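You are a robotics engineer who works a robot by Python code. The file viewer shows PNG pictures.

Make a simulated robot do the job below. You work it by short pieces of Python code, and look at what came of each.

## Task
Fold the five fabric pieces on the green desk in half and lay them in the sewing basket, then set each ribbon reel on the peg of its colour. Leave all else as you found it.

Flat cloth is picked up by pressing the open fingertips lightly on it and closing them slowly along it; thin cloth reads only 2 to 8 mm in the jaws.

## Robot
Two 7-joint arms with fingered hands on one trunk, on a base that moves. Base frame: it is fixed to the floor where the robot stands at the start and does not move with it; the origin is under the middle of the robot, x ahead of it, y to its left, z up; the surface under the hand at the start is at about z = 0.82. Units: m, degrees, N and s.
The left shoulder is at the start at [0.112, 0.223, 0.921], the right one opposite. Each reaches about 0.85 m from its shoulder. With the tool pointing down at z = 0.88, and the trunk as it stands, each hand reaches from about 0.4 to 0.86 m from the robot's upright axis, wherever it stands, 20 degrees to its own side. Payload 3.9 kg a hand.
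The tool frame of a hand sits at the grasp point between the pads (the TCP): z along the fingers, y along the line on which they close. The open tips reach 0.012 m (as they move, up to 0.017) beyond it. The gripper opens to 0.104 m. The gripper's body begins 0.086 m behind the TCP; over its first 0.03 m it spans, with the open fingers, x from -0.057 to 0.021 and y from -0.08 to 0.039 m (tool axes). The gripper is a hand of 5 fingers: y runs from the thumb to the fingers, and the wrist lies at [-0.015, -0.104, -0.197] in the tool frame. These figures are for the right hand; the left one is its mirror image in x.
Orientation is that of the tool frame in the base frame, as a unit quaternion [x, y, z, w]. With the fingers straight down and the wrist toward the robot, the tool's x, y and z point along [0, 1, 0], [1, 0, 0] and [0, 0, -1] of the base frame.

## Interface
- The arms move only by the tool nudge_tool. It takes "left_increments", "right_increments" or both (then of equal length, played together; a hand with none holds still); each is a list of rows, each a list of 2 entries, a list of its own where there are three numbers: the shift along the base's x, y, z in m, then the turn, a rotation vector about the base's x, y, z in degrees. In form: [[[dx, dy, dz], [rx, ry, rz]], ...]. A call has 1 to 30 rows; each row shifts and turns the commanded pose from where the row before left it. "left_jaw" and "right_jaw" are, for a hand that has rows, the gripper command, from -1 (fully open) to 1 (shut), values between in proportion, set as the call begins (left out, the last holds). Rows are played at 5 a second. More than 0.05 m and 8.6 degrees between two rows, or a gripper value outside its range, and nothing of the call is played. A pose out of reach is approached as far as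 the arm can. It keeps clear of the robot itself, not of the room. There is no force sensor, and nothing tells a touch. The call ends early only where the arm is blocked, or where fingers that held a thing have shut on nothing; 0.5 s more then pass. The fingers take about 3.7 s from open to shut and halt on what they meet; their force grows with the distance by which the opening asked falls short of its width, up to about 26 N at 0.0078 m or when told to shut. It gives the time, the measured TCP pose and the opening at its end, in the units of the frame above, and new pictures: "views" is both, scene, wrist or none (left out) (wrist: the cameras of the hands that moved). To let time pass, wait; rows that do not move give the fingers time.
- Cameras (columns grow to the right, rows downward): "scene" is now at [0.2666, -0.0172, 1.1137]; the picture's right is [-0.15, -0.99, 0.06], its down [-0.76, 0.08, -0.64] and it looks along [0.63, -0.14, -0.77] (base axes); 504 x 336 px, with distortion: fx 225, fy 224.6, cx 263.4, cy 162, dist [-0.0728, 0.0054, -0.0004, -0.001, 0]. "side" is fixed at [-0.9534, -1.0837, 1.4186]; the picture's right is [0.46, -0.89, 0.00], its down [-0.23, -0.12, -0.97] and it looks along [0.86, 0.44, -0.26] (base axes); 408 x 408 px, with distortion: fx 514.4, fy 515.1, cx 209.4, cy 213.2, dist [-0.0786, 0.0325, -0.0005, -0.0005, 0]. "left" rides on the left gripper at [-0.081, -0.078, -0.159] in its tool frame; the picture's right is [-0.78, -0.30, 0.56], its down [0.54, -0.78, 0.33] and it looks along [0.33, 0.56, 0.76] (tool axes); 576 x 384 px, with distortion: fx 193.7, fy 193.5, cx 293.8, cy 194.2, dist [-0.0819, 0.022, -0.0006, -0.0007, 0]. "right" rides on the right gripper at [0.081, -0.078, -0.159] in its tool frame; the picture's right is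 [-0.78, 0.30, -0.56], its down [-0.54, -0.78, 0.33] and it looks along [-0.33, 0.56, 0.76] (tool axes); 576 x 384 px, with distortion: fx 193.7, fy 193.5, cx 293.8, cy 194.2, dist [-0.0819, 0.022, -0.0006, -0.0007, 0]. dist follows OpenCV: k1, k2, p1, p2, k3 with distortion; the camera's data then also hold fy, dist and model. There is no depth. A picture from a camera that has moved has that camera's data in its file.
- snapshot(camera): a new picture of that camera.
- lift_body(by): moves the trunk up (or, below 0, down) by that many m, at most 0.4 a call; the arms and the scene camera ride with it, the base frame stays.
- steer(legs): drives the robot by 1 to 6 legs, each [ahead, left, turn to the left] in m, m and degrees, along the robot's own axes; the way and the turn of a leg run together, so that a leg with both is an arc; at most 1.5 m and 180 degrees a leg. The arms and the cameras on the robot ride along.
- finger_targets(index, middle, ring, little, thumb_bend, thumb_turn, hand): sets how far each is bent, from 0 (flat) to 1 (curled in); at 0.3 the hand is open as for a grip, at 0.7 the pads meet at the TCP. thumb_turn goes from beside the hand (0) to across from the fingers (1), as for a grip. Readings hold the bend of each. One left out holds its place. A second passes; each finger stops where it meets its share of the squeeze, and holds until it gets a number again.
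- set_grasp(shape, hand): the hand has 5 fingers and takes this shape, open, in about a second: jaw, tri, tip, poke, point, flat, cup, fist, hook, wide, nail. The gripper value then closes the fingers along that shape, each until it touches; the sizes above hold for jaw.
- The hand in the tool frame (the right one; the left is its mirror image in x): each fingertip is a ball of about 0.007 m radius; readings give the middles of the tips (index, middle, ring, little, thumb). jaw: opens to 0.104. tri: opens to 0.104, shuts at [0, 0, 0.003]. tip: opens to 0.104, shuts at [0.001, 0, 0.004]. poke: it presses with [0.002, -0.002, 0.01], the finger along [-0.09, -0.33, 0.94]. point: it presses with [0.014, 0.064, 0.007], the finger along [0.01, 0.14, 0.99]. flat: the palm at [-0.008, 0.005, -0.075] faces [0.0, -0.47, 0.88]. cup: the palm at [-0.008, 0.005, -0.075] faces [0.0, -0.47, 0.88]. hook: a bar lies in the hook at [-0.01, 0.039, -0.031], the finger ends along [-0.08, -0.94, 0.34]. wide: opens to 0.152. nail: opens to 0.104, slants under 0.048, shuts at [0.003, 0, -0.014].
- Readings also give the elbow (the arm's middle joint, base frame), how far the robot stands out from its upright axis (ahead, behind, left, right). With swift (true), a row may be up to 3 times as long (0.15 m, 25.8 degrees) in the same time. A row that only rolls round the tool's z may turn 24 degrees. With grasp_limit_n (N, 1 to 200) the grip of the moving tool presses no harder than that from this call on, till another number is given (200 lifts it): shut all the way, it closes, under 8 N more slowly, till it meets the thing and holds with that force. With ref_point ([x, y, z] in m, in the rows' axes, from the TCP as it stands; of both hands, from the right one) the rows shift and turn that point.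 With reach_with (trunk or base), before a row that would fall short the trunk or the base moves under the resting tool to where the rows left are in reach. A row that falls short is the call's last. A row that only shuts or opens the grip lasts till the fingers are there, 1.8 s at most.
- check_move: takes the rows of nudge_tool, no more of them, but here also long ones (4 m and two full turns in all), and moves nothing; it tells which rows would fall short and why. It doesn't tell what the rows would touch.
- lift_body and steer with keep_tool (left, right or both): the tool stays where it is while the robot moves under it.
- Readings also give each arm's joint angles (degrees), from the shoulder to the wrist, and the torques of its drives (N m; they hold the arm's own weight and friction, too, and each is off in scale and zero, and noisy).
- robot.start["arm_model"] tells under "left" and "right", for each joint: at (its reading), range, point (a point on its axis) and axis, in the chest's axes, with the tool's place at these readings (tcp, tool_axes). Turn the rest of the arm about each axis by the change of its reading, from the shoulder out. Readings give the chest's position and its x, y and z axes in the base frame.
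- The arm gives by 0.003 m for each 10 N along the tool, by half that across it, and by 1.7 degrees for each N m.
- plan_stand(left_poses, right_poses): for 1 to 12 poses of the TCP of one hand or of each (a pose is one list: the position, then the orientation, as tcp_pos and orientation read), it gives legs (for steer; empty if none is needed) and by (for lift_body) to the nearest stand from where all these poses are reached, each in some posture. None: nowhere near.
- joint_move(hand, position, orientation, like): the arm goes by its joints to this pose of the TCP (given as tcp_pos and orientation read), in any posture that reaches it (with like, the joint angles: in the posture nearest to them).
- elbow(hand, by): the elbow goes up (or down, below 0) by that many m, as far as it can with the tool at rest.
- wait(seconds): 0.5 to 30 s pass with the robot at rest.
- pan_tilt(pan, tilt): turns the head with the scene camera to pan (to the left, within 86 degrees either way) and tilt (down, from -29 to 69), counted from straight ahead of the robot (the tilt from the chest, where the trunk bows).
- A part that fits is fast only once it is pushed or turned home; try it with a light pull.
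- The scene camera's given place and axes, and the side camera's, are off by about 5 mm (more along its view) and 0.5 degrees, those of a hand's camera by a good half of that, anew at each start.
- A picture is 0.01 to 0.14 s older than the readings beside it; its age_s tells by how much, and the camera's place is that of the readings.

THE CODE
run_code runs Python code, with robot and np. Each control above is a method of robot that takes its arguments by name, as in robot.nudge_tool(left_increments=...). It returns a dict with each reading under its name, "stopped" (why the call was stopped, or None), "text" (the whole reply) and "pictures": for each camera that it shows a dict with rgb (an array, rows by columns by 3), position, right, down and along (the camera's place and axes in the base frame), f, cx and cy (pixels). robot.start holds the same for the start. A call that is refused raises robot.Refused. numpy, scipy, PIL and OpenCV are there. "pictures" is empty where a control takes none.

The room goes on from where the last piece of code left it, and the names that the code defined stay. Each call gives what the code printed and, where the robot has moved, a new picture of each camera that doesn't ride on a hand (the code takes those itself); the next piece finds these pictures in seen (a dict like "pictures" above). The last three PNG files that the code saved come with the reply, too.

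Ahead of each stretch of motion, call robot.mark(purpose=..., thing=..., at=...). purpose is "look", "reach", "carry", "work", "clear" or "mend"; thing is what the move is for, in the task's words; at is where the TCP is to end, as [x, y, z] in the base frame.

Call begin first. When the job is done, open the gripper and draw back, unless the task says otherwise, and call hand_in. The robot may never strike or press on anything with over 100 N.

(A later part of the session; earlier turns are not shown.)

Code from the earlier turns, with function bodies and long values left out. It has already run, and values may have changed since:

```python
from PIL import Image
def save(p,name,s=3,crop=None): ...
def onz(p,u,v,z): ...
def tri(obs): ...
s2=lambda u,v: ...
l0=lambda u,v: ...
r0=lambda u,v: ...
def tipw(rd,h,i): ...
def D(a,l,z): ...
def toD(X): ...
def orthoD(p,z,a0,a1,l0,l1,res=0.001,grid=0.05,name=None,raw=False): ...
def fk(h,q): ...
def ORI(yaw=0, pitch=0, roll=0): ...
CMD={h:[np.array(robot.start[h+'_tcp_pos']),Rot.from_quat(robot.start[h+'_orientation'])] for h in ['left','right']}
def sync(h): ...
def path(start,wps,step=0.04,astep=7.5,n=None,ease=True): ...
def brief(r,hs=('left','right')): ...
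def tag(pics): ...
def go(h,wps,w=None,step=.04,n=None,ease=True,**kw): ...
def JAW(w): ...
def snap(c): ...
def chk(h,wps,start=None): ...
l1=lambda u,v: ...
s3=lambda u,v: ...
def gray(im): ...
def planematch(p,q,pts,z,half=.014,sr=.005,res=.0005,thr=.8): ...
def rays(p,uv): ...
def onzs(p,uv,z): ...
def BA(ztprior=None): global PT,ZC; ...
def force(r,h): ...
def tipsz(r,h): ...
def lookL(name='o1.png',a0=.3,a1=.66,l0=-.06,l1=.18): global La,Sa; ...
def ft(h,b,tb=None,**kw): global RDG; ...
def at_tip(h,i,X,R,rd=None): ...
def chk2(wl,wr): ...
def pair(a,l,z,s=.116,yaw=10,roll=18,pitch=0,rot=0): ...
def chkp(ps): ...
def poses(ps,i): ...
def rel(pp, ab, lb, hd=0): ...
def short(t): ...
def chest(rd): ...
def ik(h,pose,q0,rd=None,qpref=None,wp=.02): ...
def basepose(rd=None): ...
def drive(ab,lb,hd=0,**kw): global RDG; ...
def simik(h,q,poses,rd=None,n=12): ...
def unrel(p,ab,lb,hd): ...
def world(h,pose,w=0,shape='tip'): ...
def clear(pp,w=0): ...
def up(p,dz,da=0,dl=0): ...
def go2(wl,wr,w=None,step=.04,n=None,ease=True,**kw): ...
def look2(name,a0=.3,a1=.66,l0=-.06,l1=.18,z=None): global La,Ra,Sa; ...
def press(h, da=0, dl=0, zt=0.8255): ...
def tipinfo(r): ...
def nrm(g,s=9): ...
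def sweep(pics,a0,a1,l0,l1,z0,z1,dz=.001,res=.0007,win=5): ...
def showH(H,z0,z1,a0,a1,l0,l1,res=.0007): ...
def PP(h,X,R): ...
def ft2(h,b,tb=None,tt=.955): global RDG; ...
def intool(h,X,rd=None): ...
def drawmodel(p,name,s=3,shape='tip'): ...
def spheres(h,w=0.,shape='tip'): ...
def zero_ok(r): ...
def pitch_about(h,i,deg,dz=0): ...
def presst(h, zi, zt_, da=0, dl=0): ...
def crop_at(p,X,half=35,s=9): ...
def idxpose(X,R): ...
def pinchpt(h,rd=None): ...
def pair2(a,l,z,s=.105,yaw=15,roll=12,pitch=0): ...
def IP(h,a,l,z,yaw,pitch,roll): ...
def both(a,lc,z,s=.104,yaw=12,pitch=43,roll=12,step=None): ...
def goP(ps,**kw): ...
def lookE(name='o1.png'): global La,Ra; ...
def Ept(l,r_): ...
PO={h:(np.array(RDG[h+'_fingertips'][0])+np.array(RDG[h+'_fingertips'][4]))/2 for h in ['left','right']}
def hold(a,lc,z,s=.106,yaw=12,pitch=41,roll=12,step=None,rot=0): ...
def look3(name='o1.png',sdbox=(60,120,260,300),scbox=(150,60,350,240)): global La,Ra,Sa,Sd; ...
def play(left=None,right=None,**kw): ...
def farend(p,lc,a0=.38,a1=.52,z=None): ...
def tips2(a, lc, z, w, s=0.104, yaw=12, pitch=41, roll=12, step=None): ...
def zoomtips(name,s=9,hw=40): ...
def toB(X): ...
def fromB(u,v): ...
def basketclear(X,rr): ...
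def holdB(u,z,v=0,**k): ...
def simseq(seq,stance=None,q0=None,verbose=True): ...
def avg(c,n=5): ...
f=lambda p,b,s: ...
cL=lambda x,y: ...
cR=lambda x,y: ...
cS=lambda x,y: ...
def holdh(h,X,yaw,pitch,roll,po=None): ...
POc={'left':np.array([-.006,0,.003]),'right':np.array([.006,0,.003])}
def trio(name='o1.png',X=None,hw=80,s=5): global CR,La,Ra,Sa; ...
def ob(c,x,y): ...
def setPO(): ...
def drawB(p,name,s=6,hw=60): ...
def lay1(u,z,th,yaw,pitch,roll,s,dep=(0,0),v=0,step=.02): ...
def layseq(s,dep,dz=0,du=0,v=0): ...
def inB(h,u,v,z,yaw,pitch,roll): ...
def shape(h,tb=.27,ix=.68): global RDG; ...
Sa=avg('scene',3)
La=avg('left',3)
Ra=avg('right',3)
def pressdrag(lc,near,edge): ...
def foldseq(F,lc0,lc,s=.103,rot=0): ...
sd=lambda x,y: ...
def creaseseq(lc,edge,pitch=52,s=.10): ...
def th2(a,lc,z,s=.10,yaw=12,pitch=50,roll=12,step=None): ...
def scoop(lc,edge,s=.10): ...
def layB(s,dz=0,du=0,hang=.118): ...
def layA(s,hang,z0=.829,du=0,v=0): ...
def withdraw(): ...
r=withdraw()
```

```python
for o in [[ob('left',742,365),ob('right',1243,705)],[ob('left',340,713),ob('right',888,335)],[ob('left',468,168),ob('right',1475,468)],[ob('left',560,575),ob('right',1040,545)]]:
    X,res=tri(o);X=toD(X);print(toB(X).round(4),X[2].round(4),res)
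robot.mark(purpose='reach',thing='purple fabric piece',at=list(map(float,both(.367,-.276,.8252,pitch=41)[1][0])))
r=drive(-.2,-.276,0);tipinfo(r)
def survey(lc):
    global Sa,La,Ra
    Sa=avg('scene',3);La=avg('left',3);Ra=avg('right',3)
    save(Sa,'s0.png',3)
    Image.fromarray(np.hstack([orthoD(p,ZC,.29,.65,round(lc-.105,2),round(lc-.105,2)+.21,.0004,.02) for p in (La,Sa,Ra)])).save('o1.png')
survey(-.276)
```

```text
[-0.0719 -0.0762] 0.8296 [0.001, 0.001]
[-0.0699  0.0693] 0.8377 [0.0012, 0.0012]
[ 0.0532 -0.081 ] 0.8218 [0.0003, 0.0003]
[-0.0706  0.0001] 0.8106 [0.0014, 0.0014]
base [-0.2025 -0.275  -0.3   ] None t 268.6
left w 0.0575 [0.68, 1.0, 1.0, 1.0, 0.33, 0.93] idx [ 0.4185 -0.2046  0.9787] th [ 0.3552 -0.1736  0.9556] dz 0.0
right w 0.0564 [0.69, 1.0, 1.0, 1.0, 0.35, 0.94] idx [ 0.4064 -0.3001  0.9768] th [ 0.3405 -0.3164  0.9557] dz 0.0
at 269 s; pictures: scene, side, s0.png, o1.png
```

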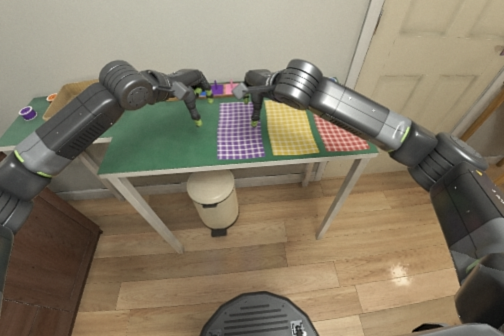

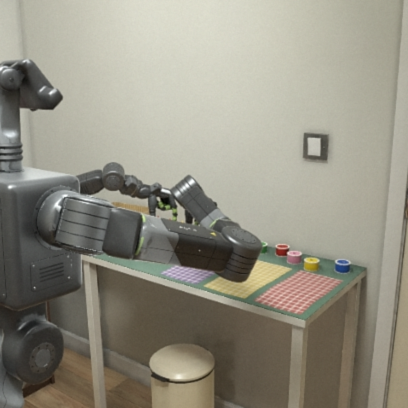

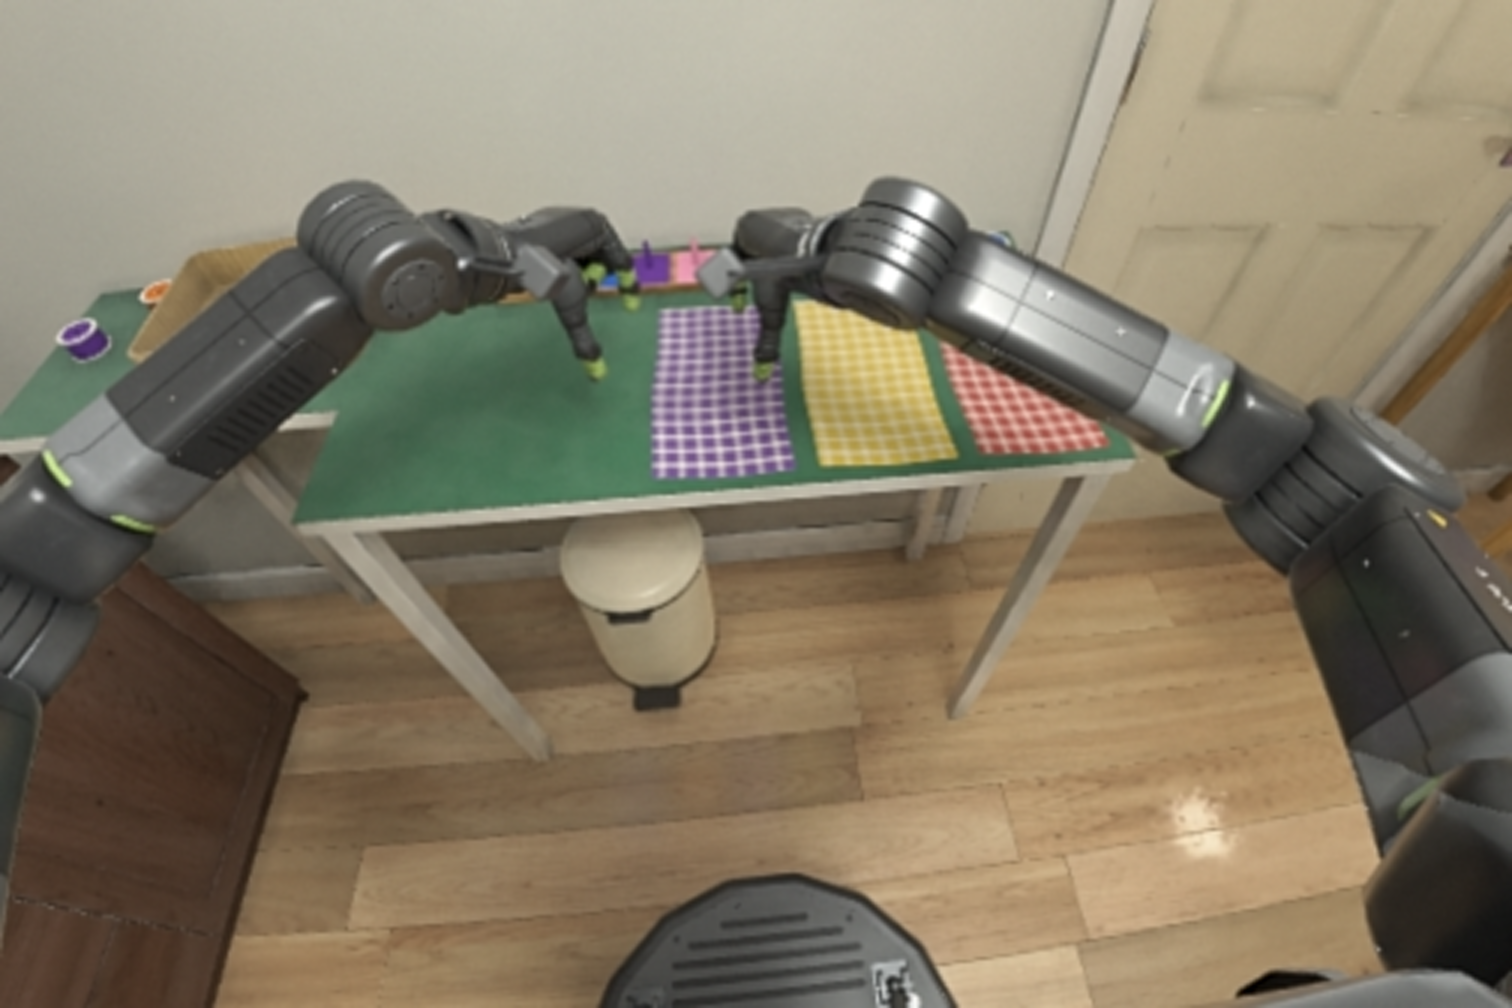

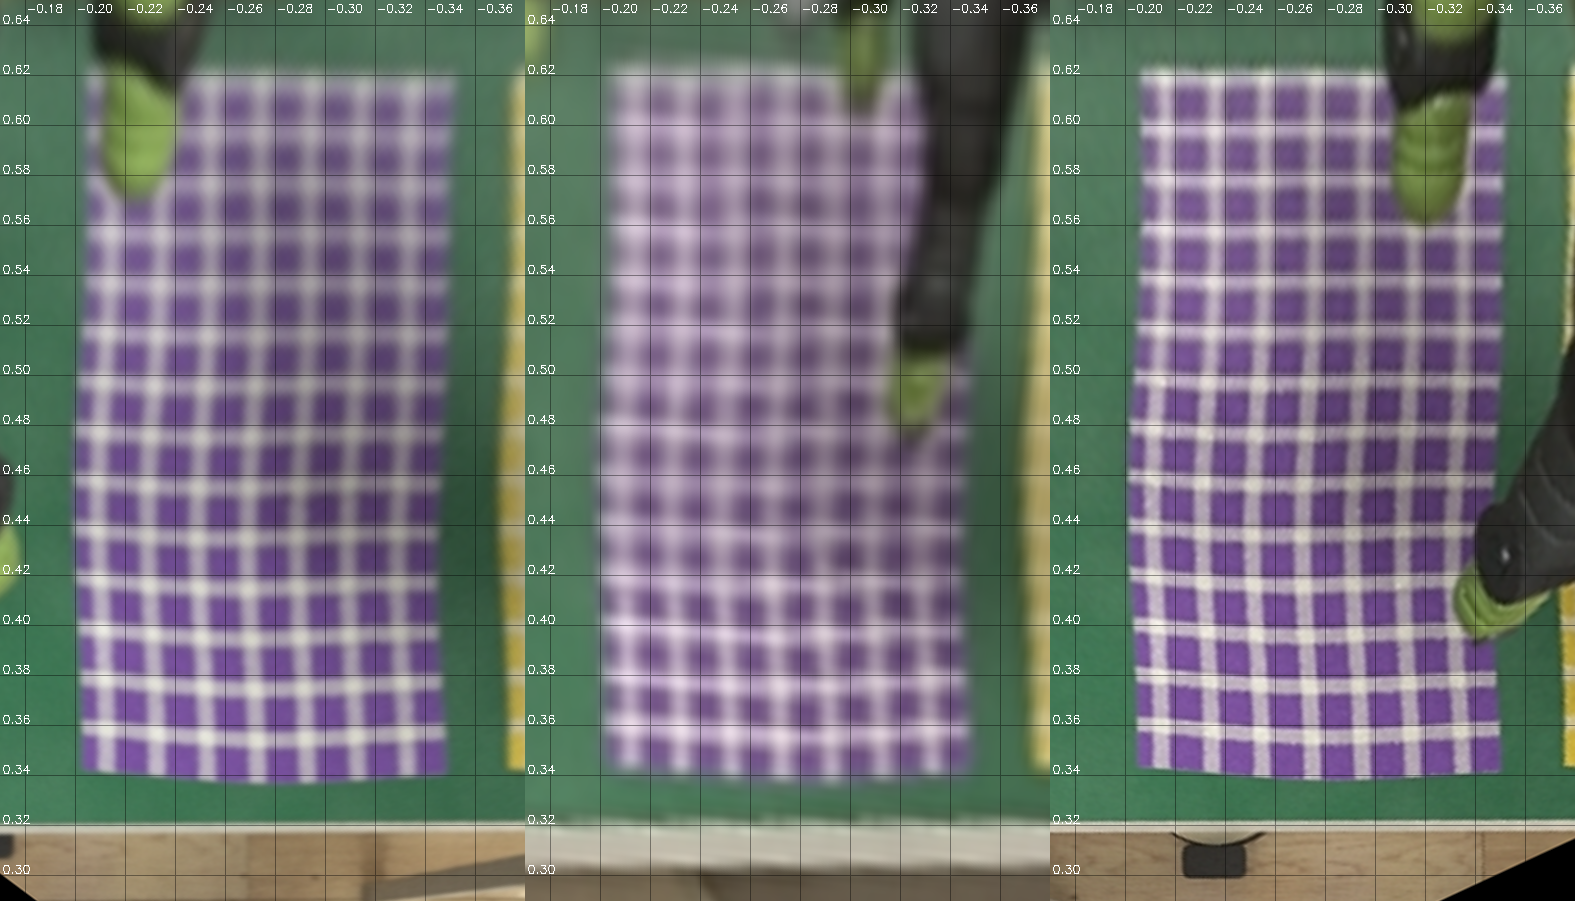

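```python
LC=-.2765
r=pressdrag(LC,.341,.321)
lookE('o3.png')
fe=farend(snap('scene'),LC,.5,.66);print(fe)
if zero_ok(r) and max(fe)<.592:
    ft2('left',.68,.77);r=ft2('right',.68,.77);tipinfo(r)
    lookE('o1.png')
```

```text
hands 0.067 (23, 23) basket L 0.383(15) R 0.527(5) low 0.857 wall 0.386
hands 0.067 (23, 23) basket L 0.375(15) R 0.524(5) low 0.810 wall 0.379
hands 0.067 (23, 23) basket L 0.374(15) R 0.524(5) low 0.797 wall 0.378
left w 0.0581 [0.67, 1.0, 1.0, 1.0, 0.33, 0.93] idx [ 0.3668 -0.2247  0.8277] th [ 0.3103 -0.2128  0.7811] dz 0.0014
right w 0.0571 [0.69, 1.0, 1.0, 1.0, 0.35, 0.94] idx [ 0.3653 -0.3273  0.8262] th [ 0.3109 -0.339   0.782 ] dz 0.0012
left w 0.0605 [0.64, 1.0, 1.0, 1.0, 0.33, 0.93] idx [ 0.3231 -0.2248  0.8273] th [ 0.2652 -0.2131  0.78  ] dz 0.0003
right w 0.0598 [0.64, 1.0, 1.0, 1.0, 0.35, 0.94] idx [ 0.3232 -0.3264  0.8265] th [ 0.2659 -0.3392  0.7812] dz 0.0003
[np.float64(0.66), np.float64(0.66), np.float64(0.583)]
at 273 s; pictures: scene, side, o3.png
```

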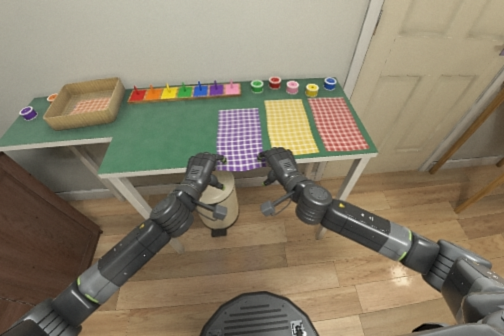

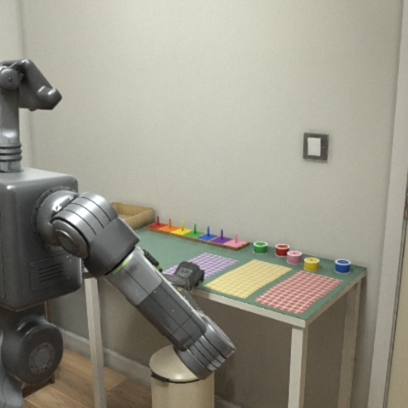

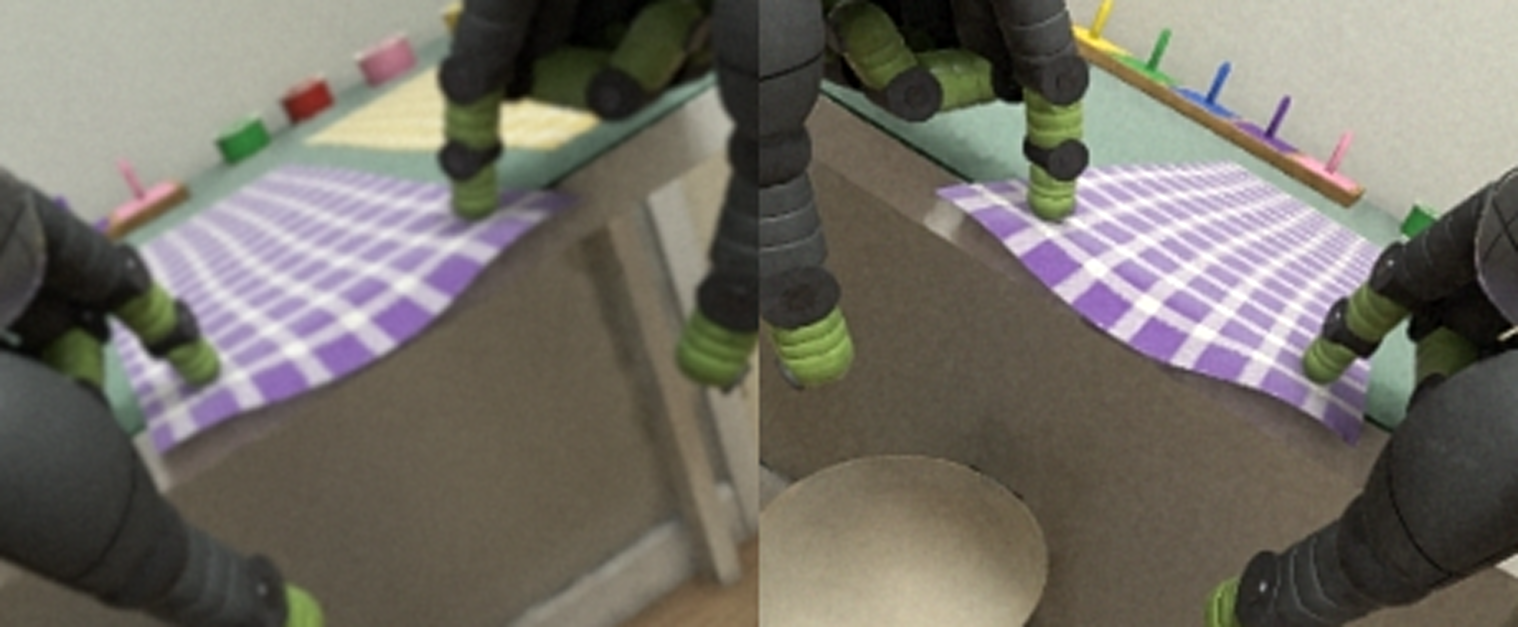

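```python
ft2('left',.68,.77);r=ft2('right',.68,.77);tipinfo(r)
lookE('o1.png');print(farend(snap('scene'),LC,.5,.63))
```

```text
left w 0.0 [0.65, 1.0, 1.0, 1.0, 0.74, 0.99] idx [ 0.3231 -0.2265  0.826 ] th [ 0.3115 -0.2216  0.8238] dz 0.0001
right w 0.0 [0.63, 1.0, 1.0, 1.0, 0.74, 0.99] idx [ 0.324  -0.3273  0.8262] th [ 0.3117 -0.3298  0.8227] dz 0.0001
[np.float64(0.581), np.float64(0.5825), np.float64(0.581)]
at 276 s; pictures: scene, side, o1.png
```

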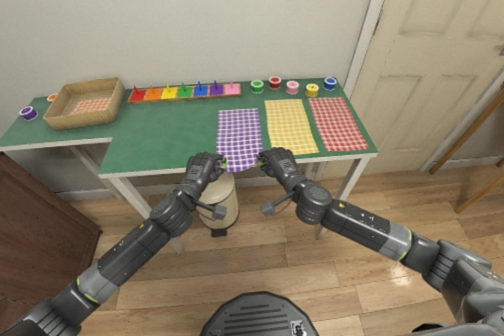

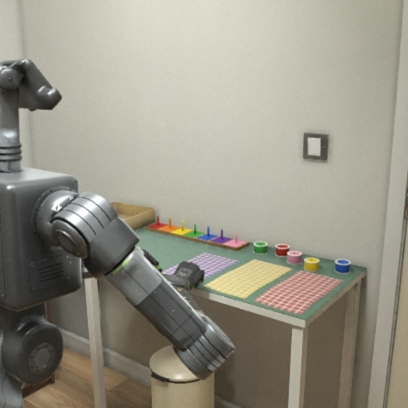

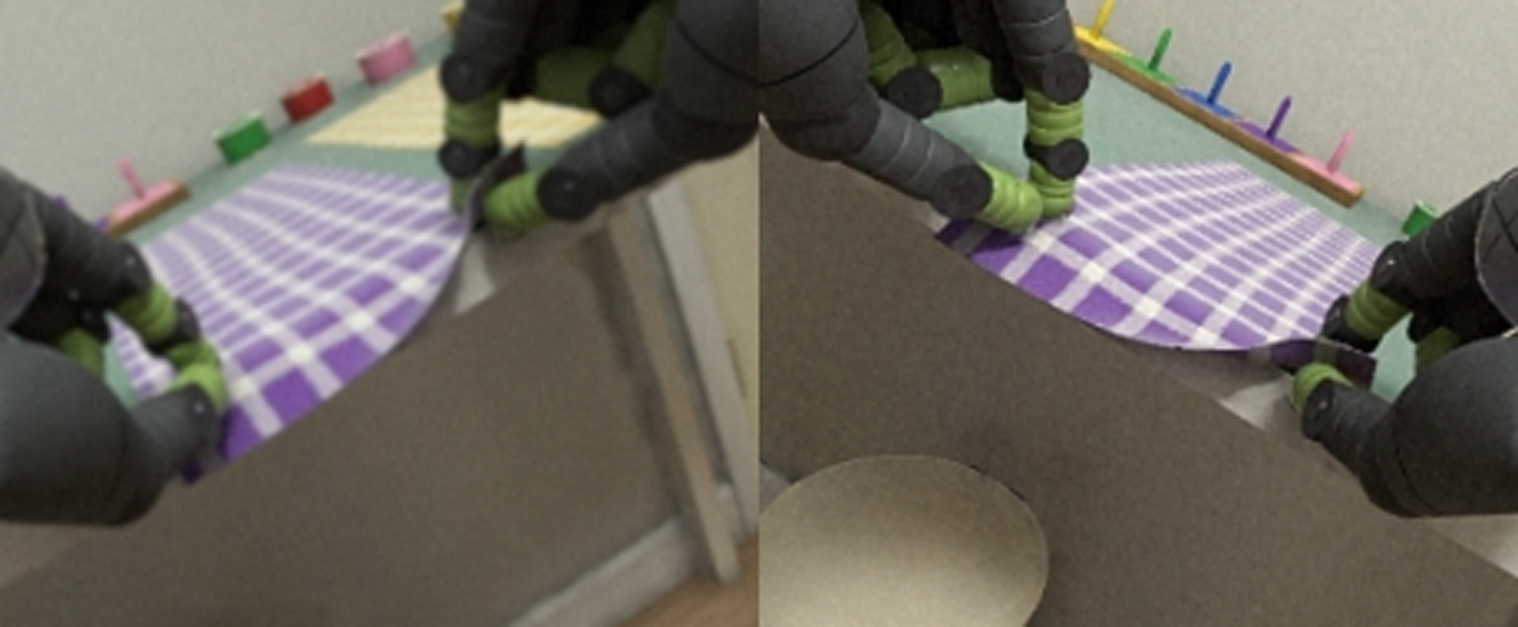

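```python
robot.mark(purpose='mend',thing='purple fabric piece',at=list(map(float,CMD['left'][0])))
r=ft2('left',.68,.48);tipinfo(r)
trio('o1.png',(.31,LC+.03,.81),hw=80,s=5)
```

```text
left w 0.0337 [0.66, 1.0, 1.0, 1.0, 0.52, 0.96] idx [ 0.3233 -0.2266  0.8261] th [ 0.2864 -0.2166  0.7968] dz 0.0002
right w 0.0 [0.63, 1.0, 1.0, 1.0, 0.74, 0.99] idx [ 0.3241 -0.3274  0.8262] th [ 0.3118 -0.3299  0.8227] dz 0.0001
at 277 s; pictures: scene, side, o1.png, o1s.png
```

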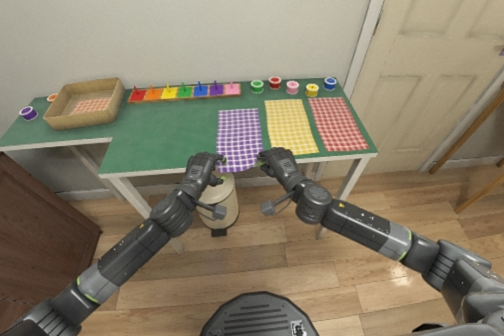

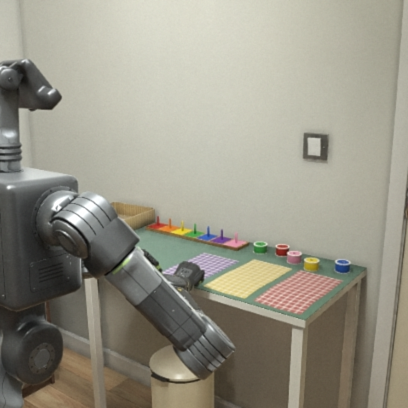

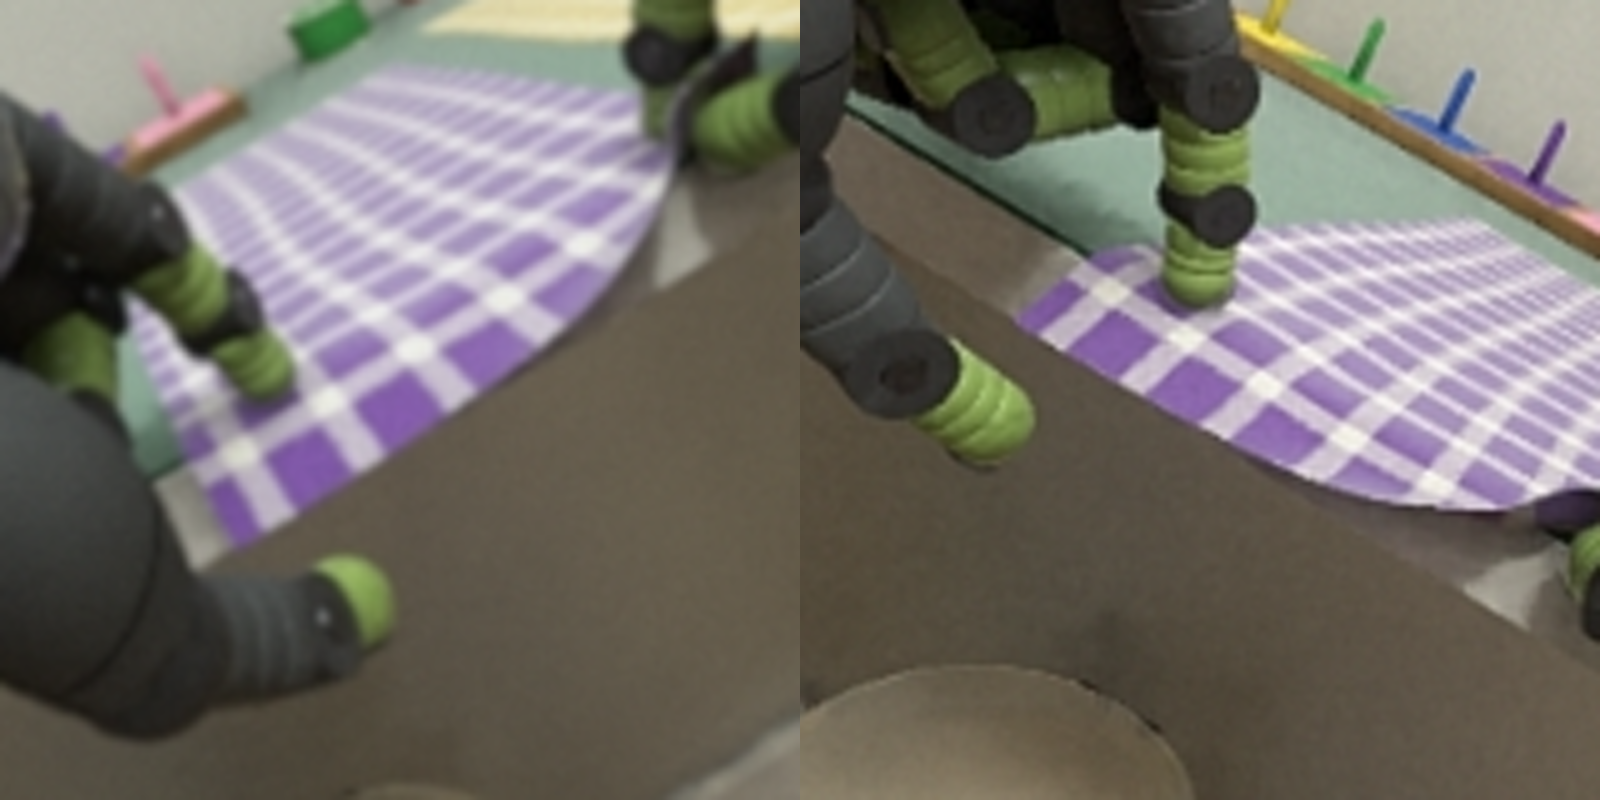

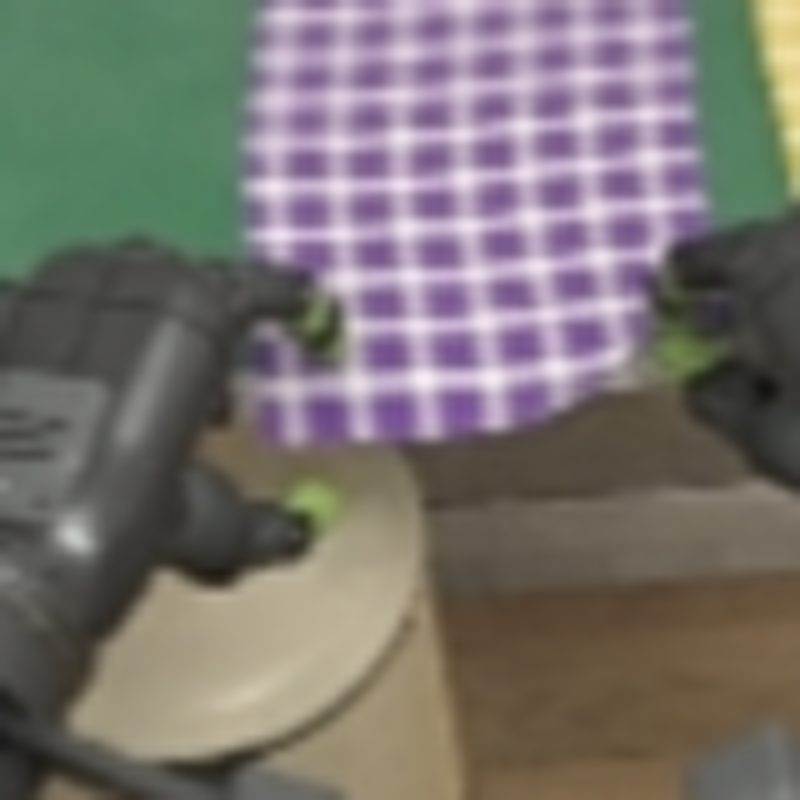

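```python
for nm,o in [('corner',[ob('left',235,547),ob('right',1015,320)]),('e1',[ob('left',280,522),ob('right',1060,344)]),('e2',[ob('left',372,465),ob('right',1135,390)]),('e3',[ob('left',460,405),ob('right',1220,436)]),('x2',[ob('left',328,402),ob('right',1185,337)]),('iL',[ob('left',265,375),ob('right',1198,280)]),('tL',[ob('left',355,597),ob('right',993,423)])]:
    X,res=tri(o);print(nm,toD(X).round(4),res)
```

```text
corner [ 0.3062 -0.2044  0.8055] [0.0005, 0.0005]
e1 [ 0.308  -0.2141  0.8047] [0.0009, 0.0009]
e2 [ 0.3045 -0.2348  0.807 ] [0.0007, 0.0007]
e3 [ 0.3039 -0.2549  0.8085] [0.0007, 0.0007]
x2 [ 0.3167 -0.2339  0.8168] [0.0006, 0.0006]
iL [ 0.3279 -0.2258  0.8243] [0.0008, 0.0008]
tL [ 0.2887 -0.2199  0.7947] [0.0004, 0.0004]
at 277 s; pictures: none, as the robot has not moved
```

```python
i=0
r=go('left',[th2(.309,LC,.825,s=.104,pitch=42,step=.012)[i],th2(.274,LC,.818,s=.104,pitch=47,step=.02)[i]],quiet=True)
r=ft2('left',.34,.72)
w=[th2(.286,LC,.798,.104,pitch=50,step=.015),th2(.299,LC,.792,.104,pitch=50,step=.012),th2(.3095,LC,.795,.104,pitch=50,step=.01),th2(.311,LC,.807,.104,pitch=48,step=.01),th2(.311,LC,.819,.104,pitch=45,step=.01)]
r=go('left',[p[i] for p in w]);zero_ok(r);tipinfo(r)
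trio('o1.png',(.31,LC+.03,.81),hw=80,s=5)
```

```text
left t 281.9 desk [ 0.3151 -0.2178  0.8225] err [ 0.      0.0005 -0.0008] rot [ 0.1 -0.   0. ] w 0.0439 q [15.7, 28.3, -42.7, 107.2, -32.1, -27.8, 70.1] elb [-0.09  0.09  0.87]
left w 0.0439 [0.34, 1.0, 1.0, 1.0, 0.73, 0.99] idx [ 0.3523 -0.2331  0.8581] th [ 0.3113 -0.223   0.8178] dz -0.0008
right w 0.0 [0.63, 1.0, 1.0, 1.0, 0.74, 0.99] idx [ 0.3242 -0.3275  0.8261] th [ 0.3119 -0.33    0.8226] dz 0.0
at 282 s; pictures: scene, side, o1.png, o1s.png
```

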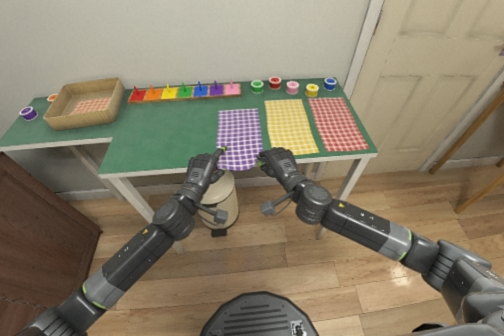

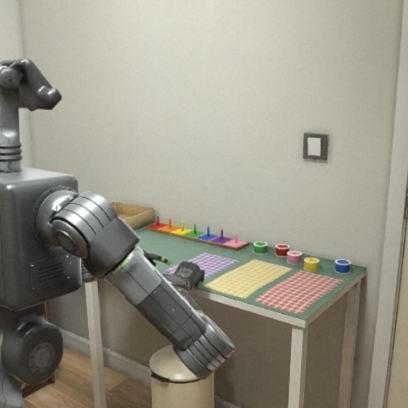

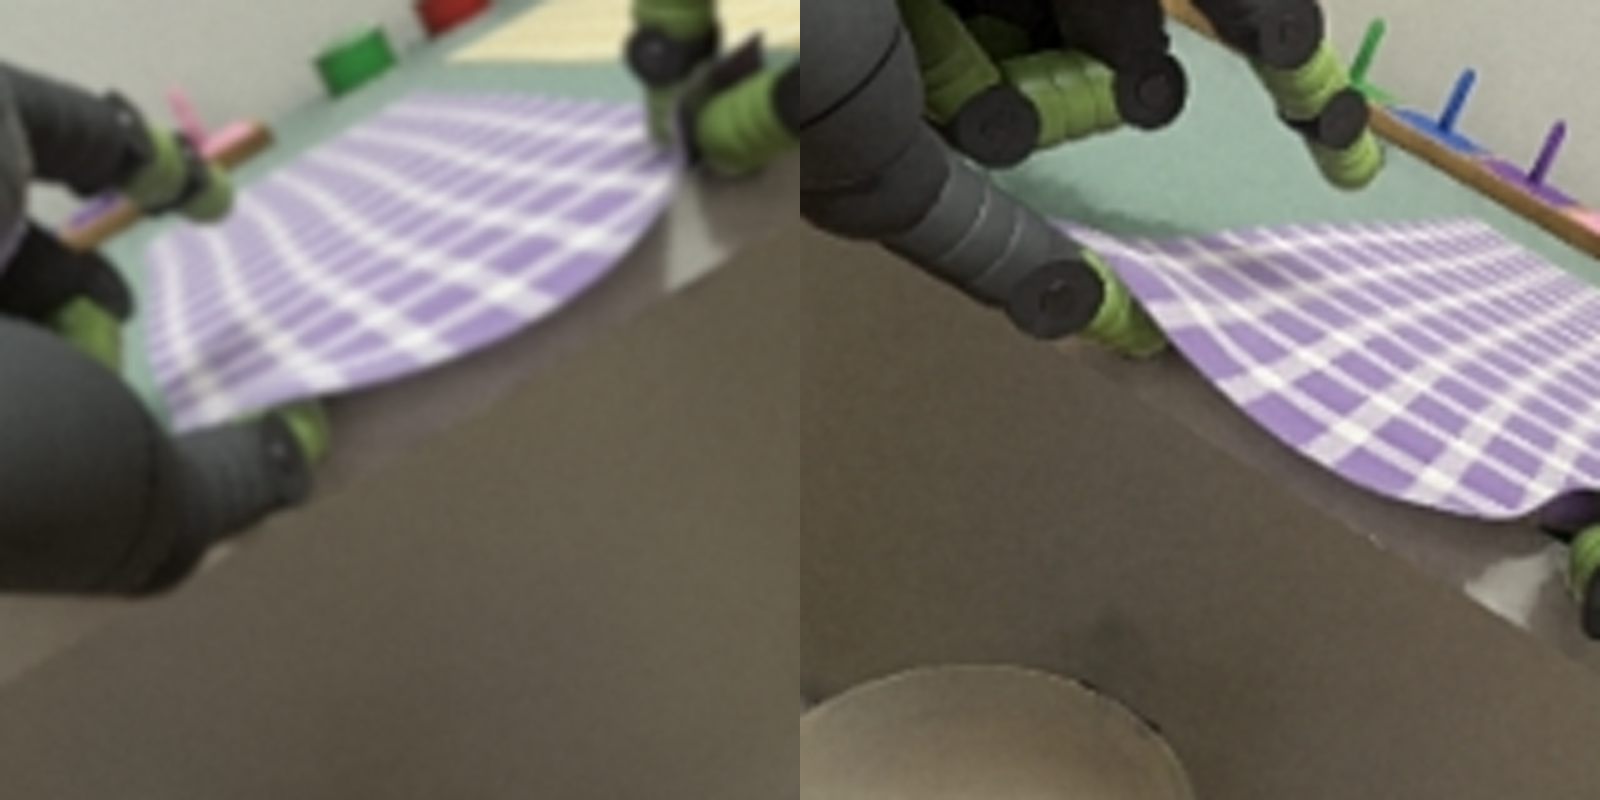

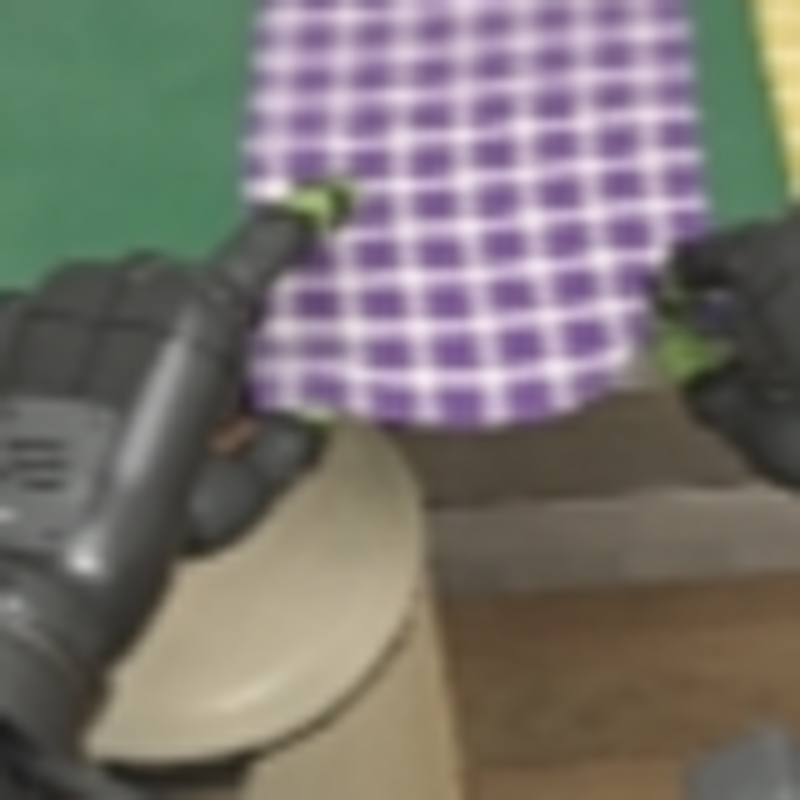

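```python
r=ft2('left',.73,.74);tipinfo(r);print(r['left_fingertips'])
trio('o1.png',(.31,LC,.81),hw=100,s=4);print(farend(Sa,LC,.5,.63))
```

```text
left w 0.0 [0.69, 1.0, 1.0, 1.0, 0.72, 0.99] idx [ 0.3213 -0.2273  0.8279] th [ 0.3111 -0.2247  0.8199] dz -0.0007
right w 0.0 [0.63, 1.0, 1.0, 1.0, 0.74, 0.99] idx [ 0.3242 -0.3275  0.8261] th [ 0.3119 -0.33    0.8226] dz 0.0
[[-0.0075, 0.0093, 0.0034], [0.01, -0.0069, -0.0567], [0.025, -0.01, -0.0625], [0.0372, -0.0094, -0.0672], [-0.0075, -0.0038, 0.0016]]
[np.float64(0.579), np.float64(0.581), np.float64(0.5795)]
at 284 s; pictures: scene, side, o1.png, o1s.png
```

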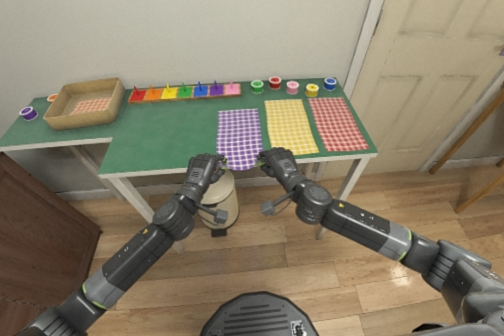

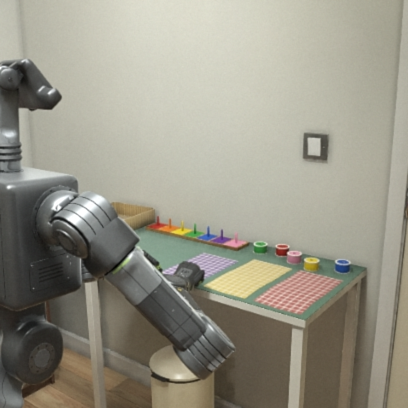

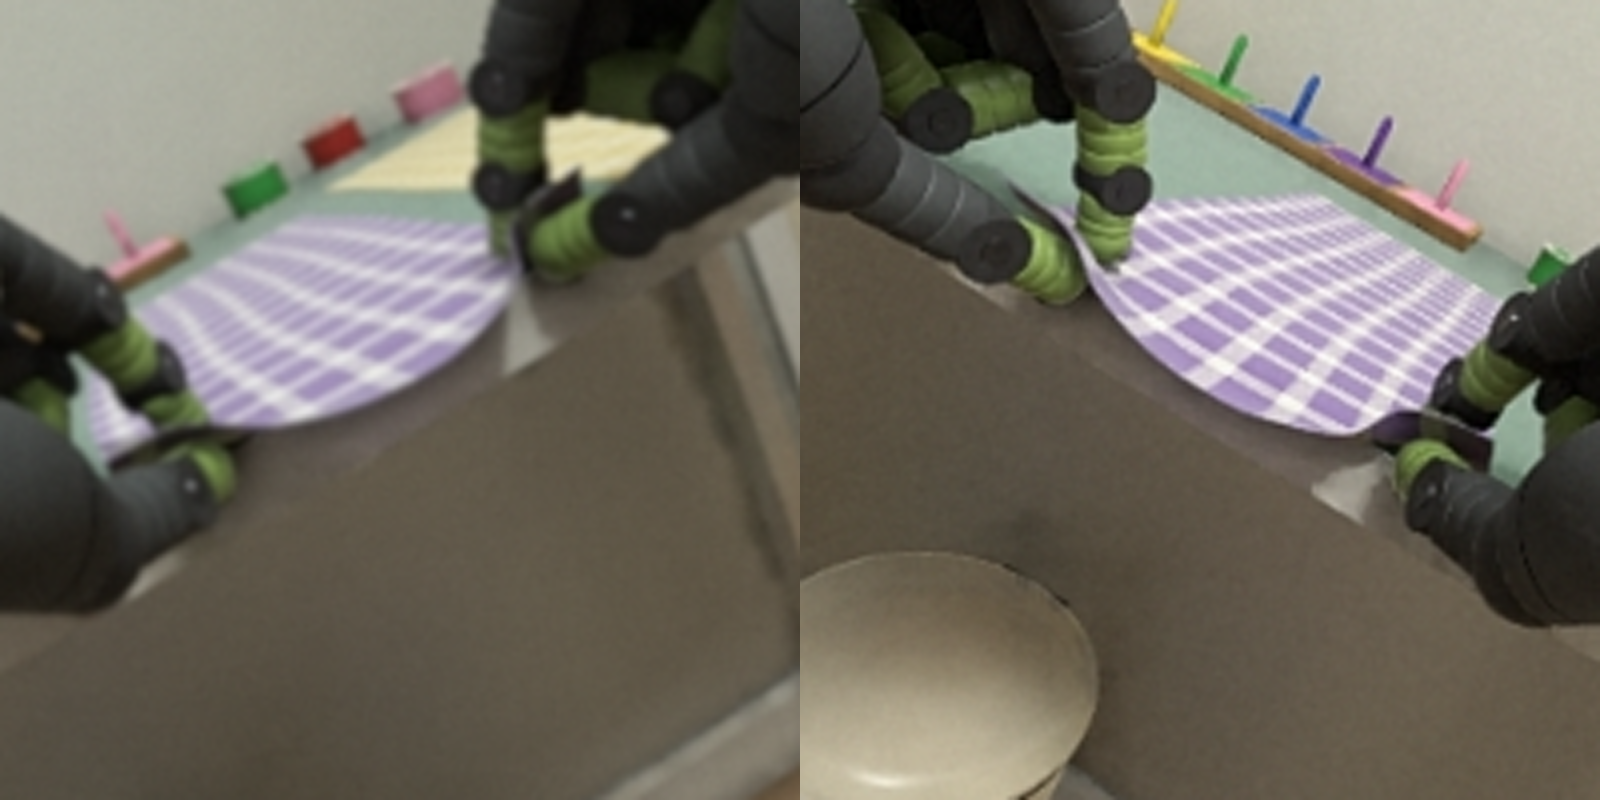

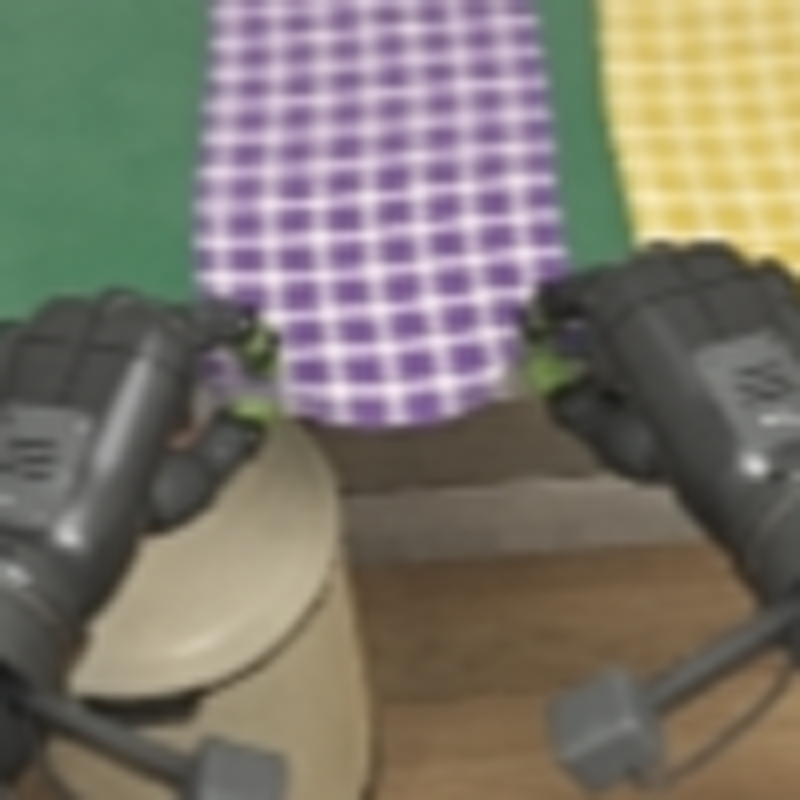

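```python
setPO();LC=-.2773
pull=[hold(.30,LC,.848,s=.1025,step=.02),hold(.252,LC,.888,s=.102,pitch=39,step=.025),hold(.212,LC,.926,s=.102,pitch=34,step=.02,rot=-1)]
robot.mark(purpose='work',thing='purple fabric piece',at=list(map(float,hold(.406,LC,.837,yaw=17,pitch=-10)[1][0])))
r=goP(pull);zero_ok(r)
Sa=avg('scene',3);print(farend(Sa,LC))
orthoD(Sa,ZC,.28,.48,-.39,-.17,.0003,.02,'o1.png');lookE('o2.png')
```

```text
left t 285.7 desk [ 0.2119 -0.2169  0.9241] err [ 0.0001  0.0011 -0.0011] rot [ 0.  -0.2 -0.3] w 0.0 q [23.3, 38.9, -48.2, 139.7, -6.0, -63.1, 58.9] elb [-0.07  0.14  0.91]
right t 285.7 desk [ 0.2056 -0.3358  0.9235] err [-0.0007  0.0003 -0.0001] rot [ 0.1 -0.4 -0.1] w 0.0 q [32.1, 42.6, -59.9, 140.5, -11.3, -67.3, 70.2] elb [-0.05 -0.71  0.94]
[np.float64(0.428), np.float64(0.4295), np.float64(0.429)]
at 286 s; pictures: scene, side, o1.png, o2.png
```

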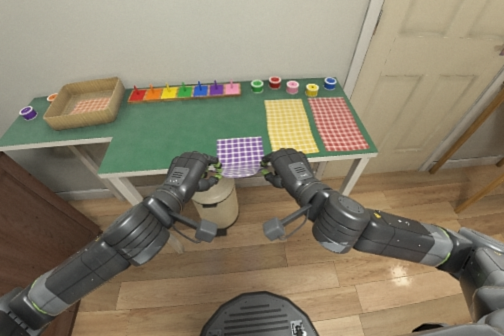

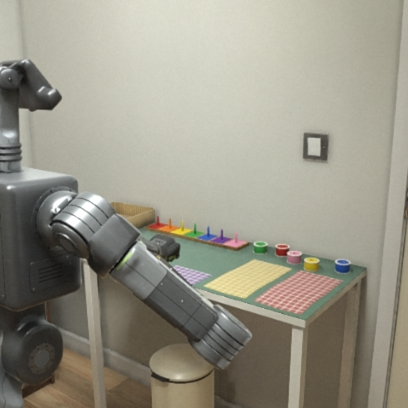

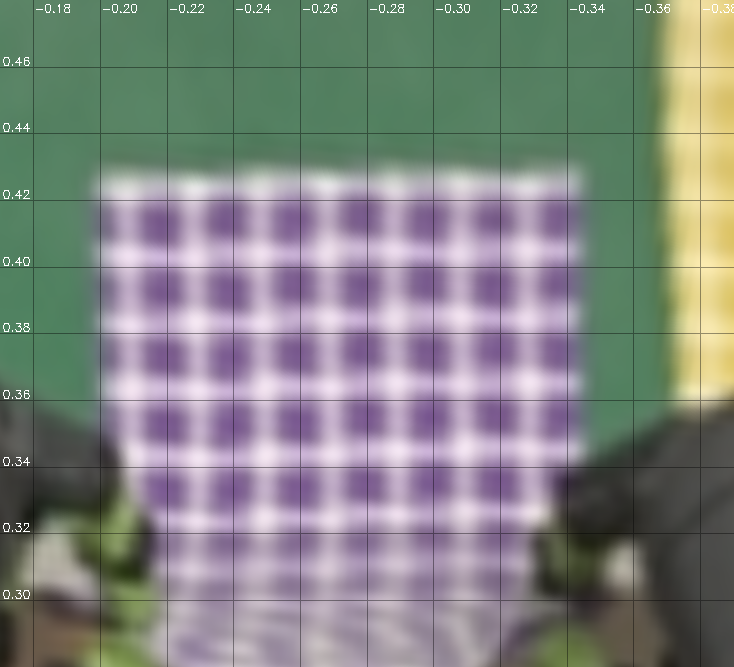

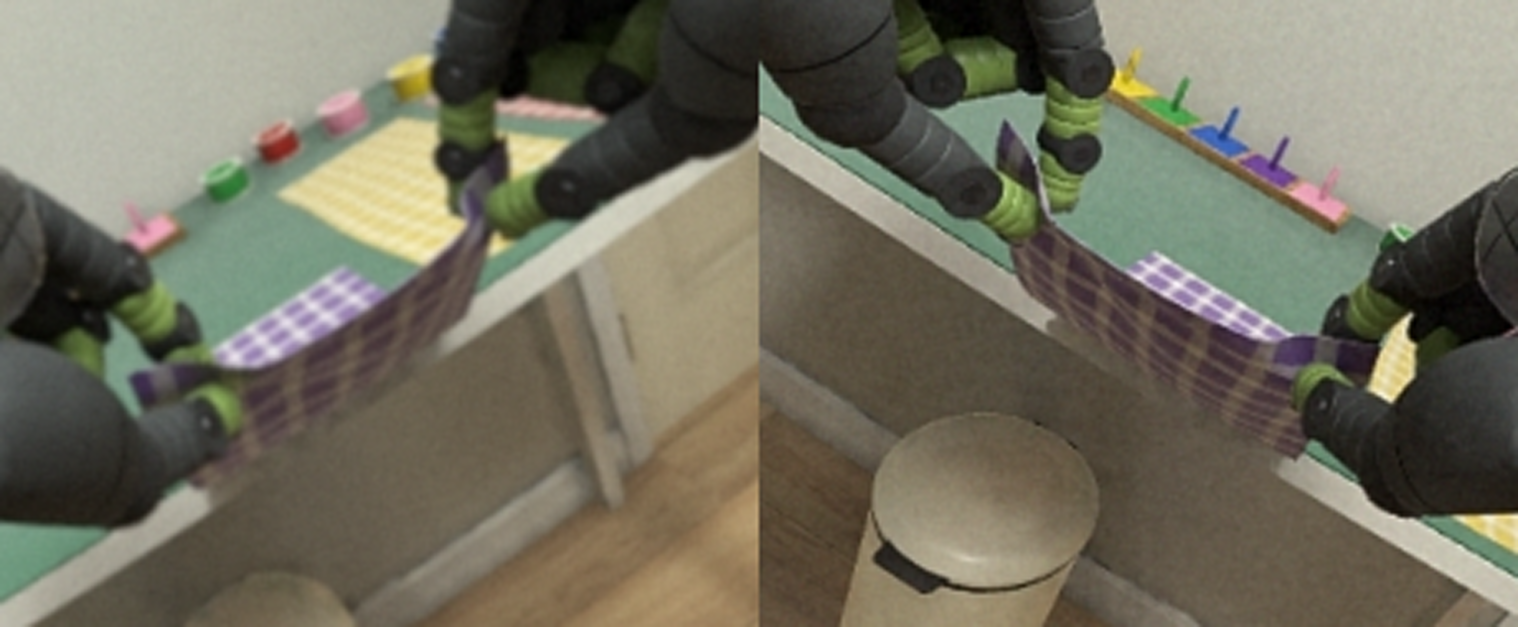

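```python
fs=foldseq(.428,LC,-.274,s=.102,rot=0)
r=goP(fs);zero_ok(r);tipinfo(r)
trio('o1.png',(.37,LC,.83),hw=100,s=4)
```

```text
left t 291.0 desk [ 0.4077 -0.2142  0.8373] err [ 0.0009  0.0004 -0.0011] rot [-0.2 -0.   0.1] w 0.0 q [61.9, 17.0, -51.7, 67.5, 51.2, -71.6, 24.7] elb [0.1  0.03 1.  ]
right t 291.0 desk [ 0.4041 -0.3326  0.8389] err [ 0.001   0.0004 -0.0006] rot [0.2 0.1 0.1] w 0.0 q [66.8, 18.7, -61.9, 67.4, 58.0, -67.2, 28.6] elb [ 0.11 -0.59  1.02]
left w 0.0 [0.7, 1.0, 1.0, 1.0, 0.72, 0.99] idx [ 0.4125 -0.2229  0.8342] th [ 0.4006 -0.2197  0.8373] dz -0.0011
right w 0.0 [0.63, 1.0, 1.0, 1.0, 0.74, 0.99] idx [ 0.413  -0.3229  0.8326] th [ 0.4028 -0.3259  0.8403] dz -0.0006
at 291 s; pictures: scene, side, o1.png, o1s.png
```

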